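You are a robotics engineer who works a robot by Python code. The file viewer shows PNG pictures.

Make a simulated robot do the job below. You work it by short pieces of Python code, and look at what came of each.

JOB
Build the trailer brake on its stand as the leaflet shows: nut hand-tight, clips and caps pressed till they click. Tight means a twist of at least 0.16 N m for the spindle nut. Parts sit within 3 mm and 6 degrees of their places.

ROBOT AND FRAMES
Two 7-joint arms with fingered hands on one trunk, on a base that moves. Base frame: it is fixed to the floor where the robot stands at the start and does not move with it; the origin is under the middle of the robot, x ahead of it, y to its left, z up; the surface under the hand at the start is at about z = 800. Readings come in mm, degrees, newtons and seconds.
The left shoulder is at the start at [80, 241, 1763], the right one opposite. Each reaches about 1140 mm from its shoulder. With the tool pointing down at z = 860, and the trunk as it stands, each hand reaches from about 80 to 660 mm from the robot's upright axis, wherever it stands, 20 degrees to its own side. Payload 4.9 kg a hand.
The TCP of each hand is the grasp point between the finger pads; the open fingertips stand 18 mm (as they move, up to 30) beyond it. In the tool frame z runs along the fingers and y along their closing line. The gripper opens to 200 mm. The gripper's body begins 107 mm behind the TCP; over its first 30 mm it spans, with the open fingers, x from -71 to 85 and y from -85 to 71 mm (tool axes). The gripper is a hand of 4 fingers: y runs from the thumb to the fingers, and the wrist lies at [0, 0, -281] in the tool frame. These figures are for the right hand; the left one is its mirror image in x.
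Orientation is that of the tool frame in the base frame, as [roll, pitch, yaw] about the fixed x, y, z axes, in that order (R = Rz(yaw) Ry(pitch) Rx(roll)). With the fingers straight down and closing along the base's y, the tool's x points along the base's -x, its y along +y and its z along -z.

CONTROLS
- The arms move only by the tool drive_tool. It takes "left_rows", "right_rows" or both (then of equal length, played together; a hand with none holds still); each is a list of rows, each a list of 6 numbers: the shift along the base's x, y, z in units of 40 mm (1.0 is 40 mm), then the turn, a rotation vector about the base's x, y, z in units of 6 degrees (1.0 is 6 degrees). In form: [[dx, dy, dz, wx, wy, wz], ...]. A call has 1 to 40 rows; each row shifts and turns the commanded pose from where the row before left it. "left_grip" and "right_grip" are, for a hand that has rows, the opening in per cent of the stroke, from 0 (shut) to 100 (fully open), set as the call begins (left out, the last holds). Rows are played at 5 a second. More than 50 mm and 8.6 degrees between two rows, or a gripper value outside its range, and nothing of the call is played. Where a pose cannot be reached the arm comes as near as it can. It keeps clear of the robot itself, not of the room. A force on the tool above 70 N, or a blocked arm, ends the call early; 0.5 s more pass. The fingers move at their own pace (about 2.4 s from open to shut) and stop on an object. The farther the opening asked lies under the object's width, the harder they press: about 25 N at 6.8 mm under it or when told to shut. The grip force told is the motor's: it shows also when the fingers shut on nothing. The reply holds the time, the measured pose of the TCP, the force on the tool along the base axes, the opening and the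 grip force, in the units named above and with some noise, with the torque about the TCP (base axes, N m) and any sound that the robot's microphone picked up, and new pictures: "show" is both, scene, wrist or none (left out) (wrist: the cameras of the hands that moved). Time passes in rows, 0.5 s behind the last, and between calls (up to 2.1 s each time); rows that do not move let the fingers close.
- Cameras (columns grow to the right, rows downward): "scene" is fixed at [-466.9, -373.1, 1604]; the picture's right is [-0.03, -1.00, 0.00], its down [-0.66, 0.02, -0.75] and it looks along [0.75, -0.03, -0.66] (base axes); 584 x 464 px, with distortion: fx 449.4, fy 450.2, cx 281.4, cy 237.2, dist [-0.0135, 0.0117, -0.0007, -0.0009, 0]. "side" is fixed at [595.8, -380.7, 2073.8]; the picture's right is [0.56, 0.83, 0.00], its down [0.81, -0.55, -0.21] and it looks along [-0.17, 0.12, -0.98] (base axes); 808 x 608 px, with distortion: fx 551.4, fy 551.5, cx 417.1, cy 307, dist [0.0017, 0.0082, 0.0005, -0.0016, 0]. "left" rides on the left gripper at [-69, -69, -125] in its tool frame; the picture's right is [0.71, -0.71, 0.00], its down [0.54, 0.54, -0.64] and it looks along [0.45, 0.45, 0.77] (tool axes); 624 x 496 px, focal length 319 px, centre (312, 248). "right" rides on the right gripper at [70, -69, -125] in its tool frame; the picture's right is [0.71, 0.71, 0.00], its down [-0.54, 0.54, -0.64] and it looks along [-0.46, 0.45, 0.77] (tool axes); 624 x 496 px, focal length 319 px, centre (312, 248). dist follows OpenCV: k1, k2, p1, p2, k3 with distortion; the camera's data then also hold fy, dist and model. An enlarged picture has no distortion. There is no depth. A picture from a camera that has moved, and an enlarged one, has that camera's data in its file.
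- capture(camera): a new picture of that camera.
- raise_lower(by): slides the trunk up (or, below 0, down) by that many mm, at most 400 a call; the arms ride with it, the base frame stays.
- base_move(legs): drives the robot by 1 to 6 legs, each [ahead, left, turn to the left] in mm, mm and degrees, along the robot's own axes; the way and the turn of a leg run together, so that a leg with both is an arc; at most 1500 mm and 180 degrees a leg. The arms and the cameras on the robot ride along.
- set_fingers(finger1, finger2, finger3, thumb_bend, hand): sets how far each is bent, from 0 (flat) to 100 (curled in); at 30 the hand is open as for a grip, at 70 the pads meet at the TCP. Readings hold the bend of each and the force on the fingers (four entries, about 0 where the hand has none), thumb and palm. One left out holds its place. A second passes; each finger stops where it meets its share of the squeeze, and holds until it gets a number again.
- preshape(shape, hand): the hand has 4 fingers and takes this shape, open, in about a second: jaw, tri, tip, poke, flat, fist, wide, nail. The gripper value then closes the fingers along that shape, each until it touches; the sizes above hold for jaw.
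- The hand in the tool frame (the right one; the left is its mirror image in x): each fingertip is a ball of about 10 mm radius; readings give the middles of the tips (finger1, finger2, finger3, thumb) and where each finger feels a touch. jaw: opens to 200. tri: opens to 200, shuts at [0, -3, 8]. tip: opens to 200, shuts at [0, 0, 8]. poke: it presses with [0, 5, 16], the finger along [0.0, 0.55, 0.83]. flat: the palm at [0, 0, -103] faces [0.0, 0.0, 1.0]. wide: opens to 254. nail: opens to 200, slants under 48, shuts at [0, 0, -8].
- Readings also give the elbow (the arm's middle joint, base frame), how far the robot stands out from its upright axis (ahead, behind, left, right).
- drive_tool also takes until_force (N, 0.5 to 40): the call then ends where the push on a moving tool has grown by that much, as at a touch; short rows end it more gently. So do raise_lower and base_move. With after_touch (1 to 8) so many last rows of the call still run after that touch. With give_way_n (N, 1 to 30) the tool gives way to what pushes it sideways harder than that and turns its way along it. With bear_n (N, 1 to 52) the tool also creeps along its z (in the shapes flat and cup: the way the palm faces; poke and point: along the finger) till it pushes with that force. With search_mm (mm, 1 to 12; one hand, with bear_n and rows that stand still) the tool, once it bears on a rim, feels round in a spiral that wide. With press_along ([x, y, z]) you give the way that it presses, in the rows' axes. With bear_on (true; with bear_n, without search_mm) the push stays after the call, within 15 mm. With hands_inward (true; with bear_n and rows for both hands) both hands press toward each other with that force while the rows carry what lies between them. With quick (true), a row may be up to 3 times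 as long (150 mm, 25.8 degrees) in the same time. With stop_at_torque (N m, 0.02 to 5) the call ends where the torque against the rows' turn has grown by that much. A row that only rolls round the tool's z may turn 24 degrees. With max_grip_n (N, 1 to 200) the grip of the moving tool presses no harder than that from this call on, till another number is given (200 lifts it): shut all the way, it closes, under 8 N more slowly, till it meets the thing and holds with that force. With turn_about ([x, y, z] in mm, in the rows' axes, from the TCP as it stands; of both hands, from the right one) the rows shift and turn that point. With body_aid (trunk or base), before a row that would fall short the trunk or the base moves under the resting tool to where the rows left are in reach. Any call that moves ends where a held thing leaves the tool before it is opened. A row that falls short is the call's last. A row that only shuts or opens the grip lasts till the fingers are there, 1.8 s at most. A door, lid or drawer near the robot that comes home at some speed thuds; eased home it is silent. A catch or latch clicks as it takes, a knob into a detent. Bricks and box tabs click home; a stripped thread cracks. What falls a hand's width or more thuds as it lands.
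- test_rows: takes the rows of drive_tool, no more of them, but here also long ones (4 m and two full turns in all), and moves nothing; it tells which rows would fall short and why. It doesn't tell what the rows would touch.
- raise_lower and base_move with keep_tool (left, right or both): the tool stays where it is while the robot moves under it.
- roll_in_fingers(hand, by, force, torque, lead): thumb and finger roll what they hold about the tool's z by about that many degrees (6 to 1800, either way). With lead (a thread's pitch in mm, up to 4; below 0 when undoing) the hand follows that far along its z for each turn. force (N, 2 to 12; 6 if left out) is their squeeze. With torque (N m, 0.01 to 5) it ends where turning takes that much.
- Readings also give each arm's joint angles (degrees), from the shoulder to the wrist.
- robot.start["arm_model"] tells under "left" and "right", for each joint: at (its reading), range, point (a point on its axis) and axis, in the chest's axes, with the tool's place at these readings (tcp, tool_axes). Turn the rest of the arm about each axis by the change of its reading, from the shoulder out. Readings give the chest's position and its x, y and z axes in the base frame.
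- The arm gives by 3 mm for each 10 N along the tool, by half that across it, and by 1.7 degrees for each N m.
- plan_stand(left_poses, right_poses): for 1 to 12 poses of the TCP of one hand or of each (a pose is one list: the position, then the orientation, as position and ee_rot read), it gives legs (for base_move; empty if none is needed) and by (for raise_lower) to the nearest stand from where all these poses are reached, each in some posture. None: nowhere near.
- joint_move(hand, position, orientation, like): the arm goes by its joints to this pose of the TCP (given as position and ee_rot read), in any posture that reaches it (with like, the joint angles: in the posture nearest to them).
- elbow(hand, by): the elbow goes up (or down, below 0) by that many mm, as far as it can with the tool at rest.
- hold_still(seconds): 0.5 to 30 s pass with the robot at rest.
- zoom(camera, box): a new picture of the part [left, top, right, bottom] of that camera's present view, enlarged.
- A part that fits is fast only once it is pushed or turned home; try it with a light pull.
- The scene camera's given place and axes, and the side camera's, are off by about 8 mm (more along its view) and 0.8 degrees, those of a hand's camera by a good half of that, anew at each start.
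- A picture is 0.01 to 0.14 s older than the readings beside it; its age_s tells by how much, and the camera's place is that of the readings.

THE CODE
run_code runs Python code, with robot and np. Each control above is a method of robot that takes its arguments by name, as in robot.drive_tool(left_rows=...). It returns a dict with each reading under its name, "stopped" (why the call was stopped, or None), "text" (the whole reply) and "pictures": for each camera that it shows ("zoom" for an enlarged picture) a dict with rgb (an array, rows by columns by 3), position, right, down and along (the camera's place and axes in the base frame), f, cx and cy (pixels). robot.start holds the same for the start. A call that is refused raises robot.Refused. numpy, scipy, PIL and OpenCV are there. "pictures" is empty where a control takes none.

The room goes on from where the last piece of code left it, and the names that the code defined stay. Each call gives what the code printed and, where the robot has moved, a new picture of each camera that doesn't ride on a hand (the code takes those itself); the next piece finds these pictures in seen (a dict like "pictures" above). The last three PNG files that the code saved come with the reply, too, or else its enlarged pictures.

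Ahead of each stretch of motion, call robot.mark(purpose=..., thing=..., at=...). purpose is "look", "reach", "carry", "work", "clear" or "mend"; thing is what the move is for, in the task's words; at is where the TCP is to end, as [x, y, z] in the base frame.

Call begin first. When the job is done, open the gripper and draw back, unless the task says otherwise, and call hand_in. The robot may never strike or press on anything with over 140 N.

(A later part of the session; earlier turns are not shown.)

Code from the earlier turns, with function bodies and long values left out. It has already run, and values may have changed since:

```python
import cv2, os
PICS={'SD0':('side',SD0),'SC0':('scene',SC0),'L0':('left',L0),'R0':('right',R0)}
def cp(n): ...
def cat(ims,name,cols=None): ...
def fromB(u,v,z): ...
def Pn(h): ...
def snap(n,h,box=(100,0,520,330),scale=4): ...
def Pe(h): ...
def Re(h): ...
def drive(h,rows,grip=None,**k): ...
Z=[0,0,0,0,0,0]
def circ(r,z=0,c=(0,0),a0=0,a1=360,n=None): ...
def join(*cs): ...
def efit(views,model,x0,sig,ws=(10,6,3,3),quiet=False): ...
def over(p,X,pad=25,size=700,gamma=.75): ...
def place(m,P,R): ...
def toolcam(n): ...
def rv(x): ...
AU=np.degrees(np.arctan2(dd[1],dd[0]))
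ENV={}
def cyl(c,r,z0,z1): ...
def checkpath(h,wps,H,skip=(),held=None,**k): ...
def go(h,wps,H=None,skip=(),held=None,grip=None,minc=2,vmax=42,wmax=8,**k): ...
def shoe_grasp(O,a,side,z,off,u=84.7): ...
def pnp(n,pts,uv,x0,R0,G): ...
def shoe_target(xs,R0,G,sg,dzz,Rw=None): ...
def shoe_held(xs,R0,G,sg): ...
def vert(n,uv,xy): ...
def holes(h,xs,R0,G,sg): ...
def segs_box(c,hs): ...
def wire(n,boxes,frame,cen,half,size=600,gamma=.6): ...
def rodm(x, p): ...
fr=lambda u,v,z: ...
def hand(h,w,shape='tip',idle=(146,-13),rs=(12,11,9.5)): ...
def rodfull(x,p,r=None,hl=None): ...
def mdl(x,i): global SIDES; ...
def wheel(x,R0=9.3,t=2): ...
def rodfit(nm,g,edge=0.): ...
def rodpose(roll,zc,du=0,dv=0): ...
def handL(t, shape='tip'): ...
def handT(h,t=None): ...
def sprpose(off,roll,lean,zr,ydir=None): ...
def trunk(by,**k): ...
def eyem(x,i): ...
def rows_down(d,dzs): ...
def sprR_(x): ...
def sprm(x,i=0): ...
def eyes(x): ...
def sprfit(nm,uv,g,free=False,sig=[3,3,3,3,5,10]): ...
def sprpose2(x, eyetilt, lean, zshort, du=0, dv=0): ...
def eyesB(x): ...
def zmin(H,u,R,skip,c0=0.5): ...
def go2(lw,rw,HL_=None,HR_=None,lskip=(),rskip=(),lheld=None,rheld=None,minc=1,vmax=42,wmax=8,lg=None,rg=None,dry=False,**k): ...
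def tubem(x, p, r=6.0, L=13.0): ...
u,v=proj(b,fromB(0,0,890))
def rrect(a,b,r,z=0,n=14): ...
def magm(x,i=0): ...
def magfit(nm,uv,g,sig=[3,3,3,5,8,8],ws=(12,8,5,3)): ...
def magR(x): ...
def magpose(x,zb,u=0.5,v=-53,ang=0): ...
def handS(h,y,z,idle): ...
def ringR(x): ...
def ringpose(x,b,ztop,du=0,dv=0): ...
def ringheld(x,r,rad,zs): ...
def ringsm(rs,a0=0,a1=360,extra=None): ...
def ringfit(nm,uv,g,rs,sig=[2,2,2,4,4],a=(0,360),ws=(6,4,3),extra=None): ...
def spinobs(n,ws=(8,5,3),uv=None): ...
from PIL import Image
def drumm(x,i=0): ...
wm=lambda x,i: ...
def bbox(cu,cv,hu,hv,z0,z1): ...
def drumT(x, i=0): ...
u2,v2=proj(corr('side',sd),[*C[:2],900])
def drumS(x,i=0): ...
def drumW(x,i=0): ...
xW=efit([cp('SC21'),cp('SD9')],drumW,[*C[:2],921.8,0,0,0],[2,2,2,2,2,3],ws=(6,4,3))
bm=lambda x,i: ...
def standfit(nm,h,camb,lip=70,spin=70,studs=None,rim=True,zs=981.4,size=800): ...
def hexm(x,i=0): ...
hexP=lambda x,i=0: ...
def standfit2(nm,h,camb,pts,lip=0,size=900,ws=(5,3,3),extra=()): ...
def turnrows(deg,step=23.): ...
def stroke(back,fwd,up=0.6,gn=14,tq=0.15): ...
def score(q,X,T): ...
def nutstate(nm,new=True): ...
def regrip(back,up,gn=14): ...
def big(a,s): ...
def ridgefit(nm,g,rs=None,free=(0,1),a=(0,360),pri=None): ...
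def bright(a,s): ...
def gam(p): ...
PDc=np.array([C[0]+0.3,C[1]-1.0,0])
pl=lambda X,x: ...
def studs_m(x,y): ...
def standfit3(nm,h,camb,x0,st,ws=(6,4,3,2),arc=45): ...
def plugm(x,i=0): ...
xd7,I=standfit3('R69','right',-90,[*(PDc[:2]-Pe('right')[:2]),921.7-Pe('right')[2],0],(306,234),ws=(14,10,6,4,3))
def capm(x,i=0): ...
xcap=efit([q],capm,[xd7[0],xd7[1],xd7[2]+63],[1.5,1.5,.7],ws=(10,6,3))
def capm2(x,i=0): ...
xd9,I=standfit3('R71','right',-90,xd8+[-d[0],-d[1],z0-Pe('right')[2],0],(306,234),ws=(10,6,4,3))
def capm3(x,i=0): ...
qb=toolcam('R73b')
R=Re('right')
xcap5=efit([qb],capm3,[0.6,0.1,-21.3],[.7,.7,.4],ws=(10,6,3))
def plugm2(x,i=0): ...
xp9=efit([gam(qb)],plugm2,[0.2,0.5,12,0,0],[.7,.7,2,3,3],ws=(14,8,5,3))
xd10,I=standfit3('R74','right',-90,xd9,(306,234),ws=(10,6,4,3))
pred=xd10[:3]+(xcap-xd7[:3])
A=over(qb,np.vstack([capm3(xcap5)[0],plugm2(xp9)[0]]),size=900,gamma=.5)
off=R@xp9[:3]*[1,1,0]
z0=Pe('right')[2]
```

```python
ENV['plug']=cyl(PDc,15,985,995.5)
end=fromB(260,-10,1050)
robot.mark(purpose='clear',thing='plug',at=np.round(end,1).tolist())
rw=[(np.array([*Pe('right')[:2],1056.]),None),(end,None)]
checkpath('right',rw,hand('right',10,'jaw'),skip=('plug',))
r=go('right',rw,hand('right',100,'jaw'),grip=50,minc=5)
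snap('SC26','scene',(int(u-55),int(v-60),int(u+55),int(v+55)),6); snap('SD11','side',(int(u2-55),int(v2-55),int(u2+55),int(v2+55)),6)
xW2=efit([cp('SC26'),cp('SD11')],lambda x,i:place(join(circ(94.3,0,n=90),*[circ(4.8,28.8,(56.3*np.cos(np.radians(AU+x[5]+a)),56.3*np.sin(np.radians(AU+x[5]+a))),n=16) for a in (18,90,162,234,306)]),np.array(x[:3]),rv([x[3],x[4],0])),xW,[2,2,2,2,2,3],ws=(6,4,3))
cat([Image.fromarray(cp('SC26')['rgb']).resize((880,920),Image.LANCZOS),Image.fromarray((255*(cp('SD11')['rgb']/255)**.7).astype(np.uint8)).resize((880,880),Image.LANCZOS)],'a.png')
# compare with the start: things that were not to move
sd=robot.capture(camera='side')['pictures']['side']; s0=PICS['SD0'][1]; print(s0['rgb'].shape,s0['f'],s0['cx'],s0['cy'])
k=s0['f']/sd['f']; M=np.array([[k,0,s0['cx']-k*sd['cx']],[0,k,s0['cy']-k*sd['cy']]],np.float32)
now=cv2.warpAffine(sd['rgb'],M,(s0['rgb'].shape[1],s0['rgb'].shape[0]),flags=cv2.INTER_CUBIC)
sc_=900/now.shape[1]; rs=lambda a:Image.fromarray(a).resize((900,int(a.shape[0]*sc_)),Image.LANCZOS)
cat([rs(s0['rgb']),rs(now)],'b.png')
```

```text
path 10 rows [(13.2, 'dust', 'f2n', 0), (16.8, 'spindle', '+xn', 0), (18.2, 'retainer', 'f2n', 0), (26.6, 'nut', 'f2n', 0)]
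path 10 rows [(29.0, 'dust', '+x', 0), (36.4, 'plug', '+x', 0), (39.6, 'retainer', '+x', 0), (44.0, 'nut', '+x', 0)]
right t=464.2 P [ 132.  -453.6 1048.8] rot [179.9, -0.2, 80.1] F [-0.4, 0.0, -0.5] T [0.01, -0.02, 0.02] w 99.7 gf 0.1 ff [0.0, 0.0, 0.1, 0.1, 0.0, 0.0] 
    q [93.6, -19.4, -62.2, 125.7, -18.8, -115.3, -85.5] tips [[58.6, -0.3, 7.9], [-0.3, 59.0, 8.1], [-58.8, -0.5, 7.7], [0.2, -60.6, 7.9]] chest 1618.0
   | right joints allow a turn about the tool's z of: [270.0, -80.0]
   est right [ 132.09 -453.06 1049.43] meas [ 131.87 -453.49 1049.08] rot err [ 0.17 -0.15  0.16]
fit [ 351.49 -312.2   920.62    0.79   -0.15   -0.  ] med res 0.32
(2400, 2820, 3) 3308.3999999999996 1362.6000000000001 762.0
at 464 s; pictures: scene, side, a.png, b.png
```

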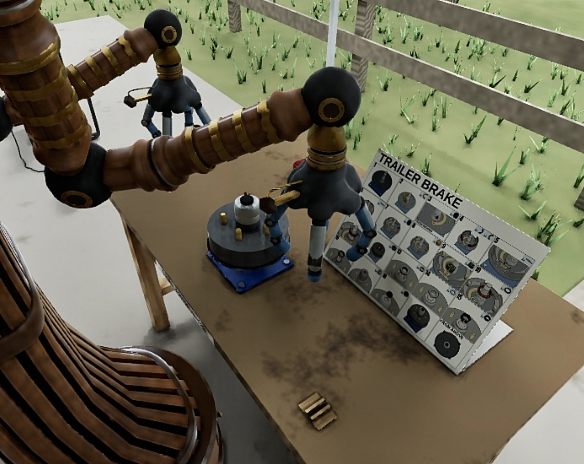

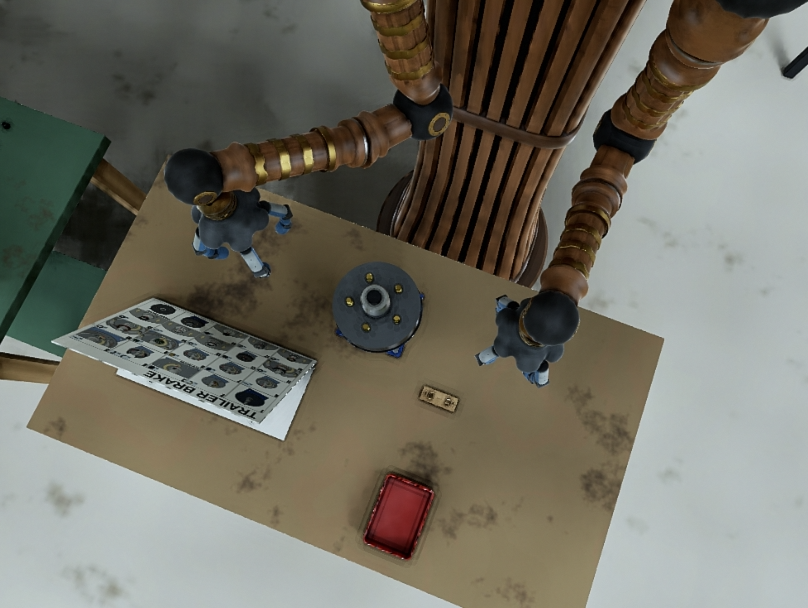

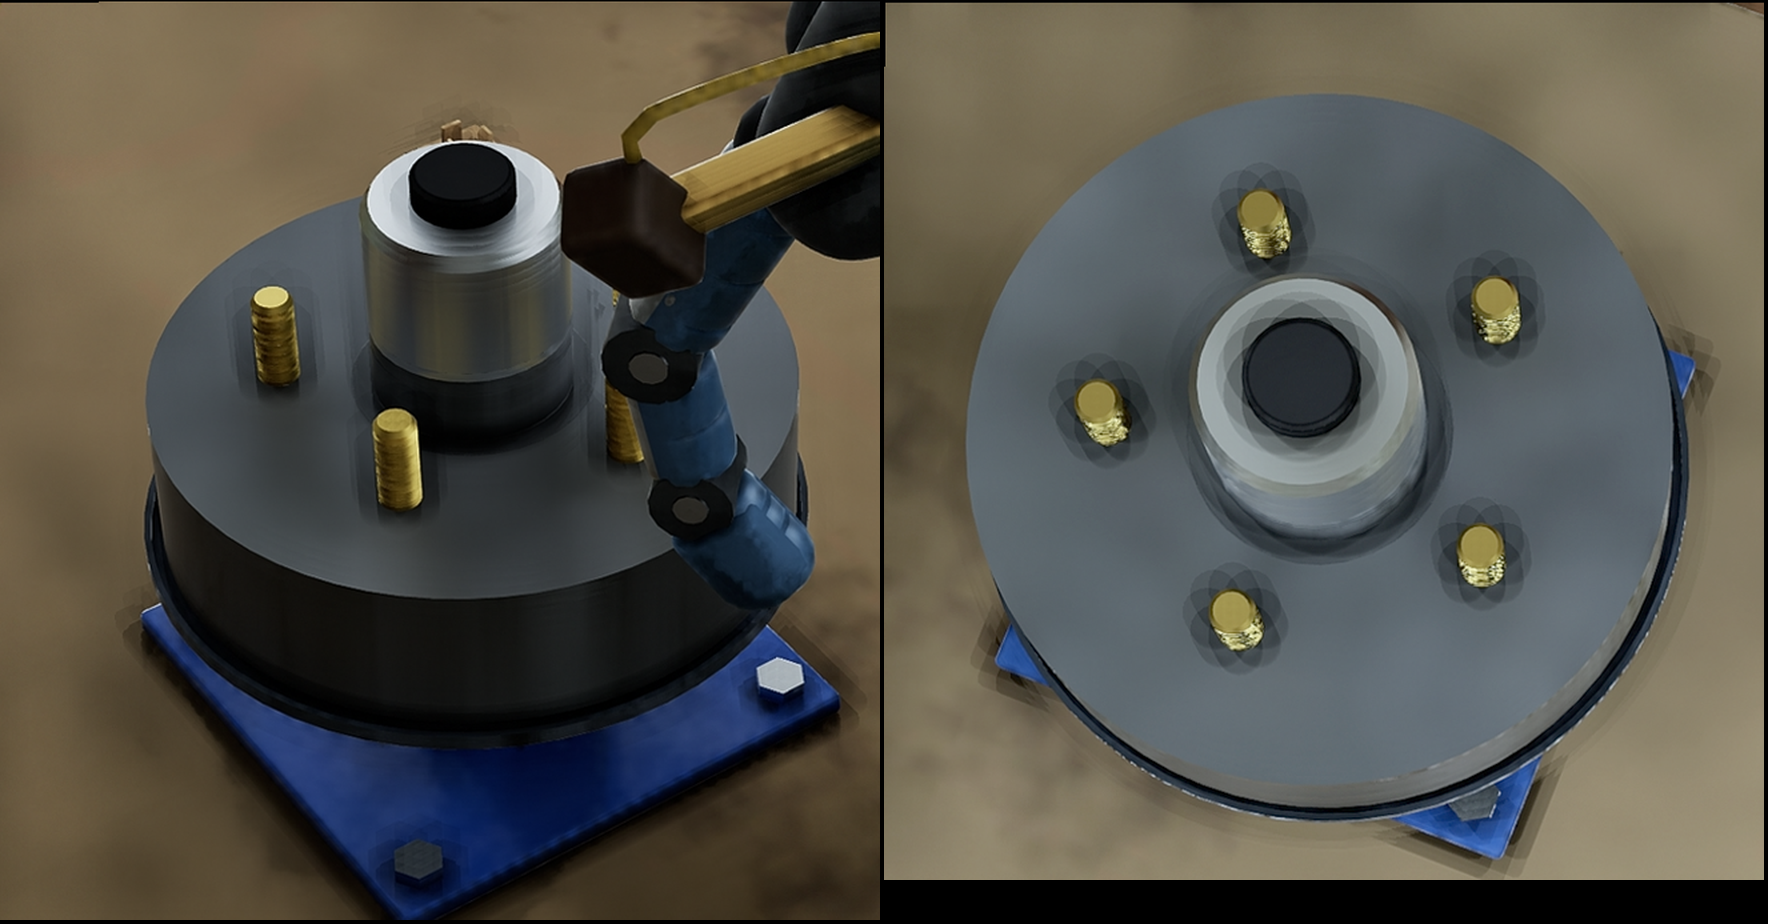

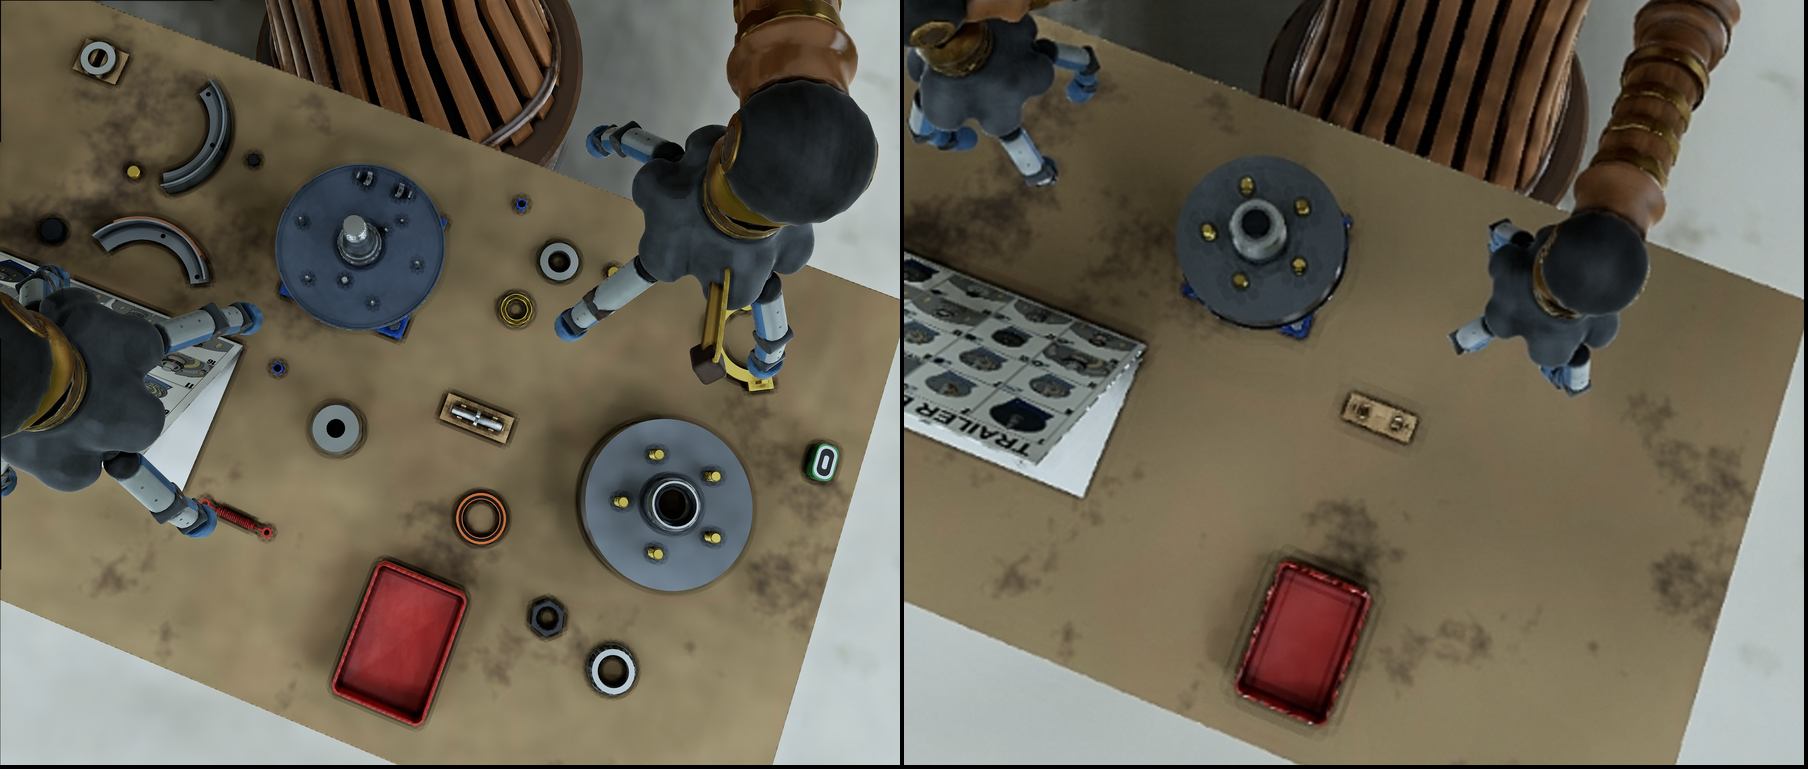

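Request:
hand_in()

```text
Handed in.
```

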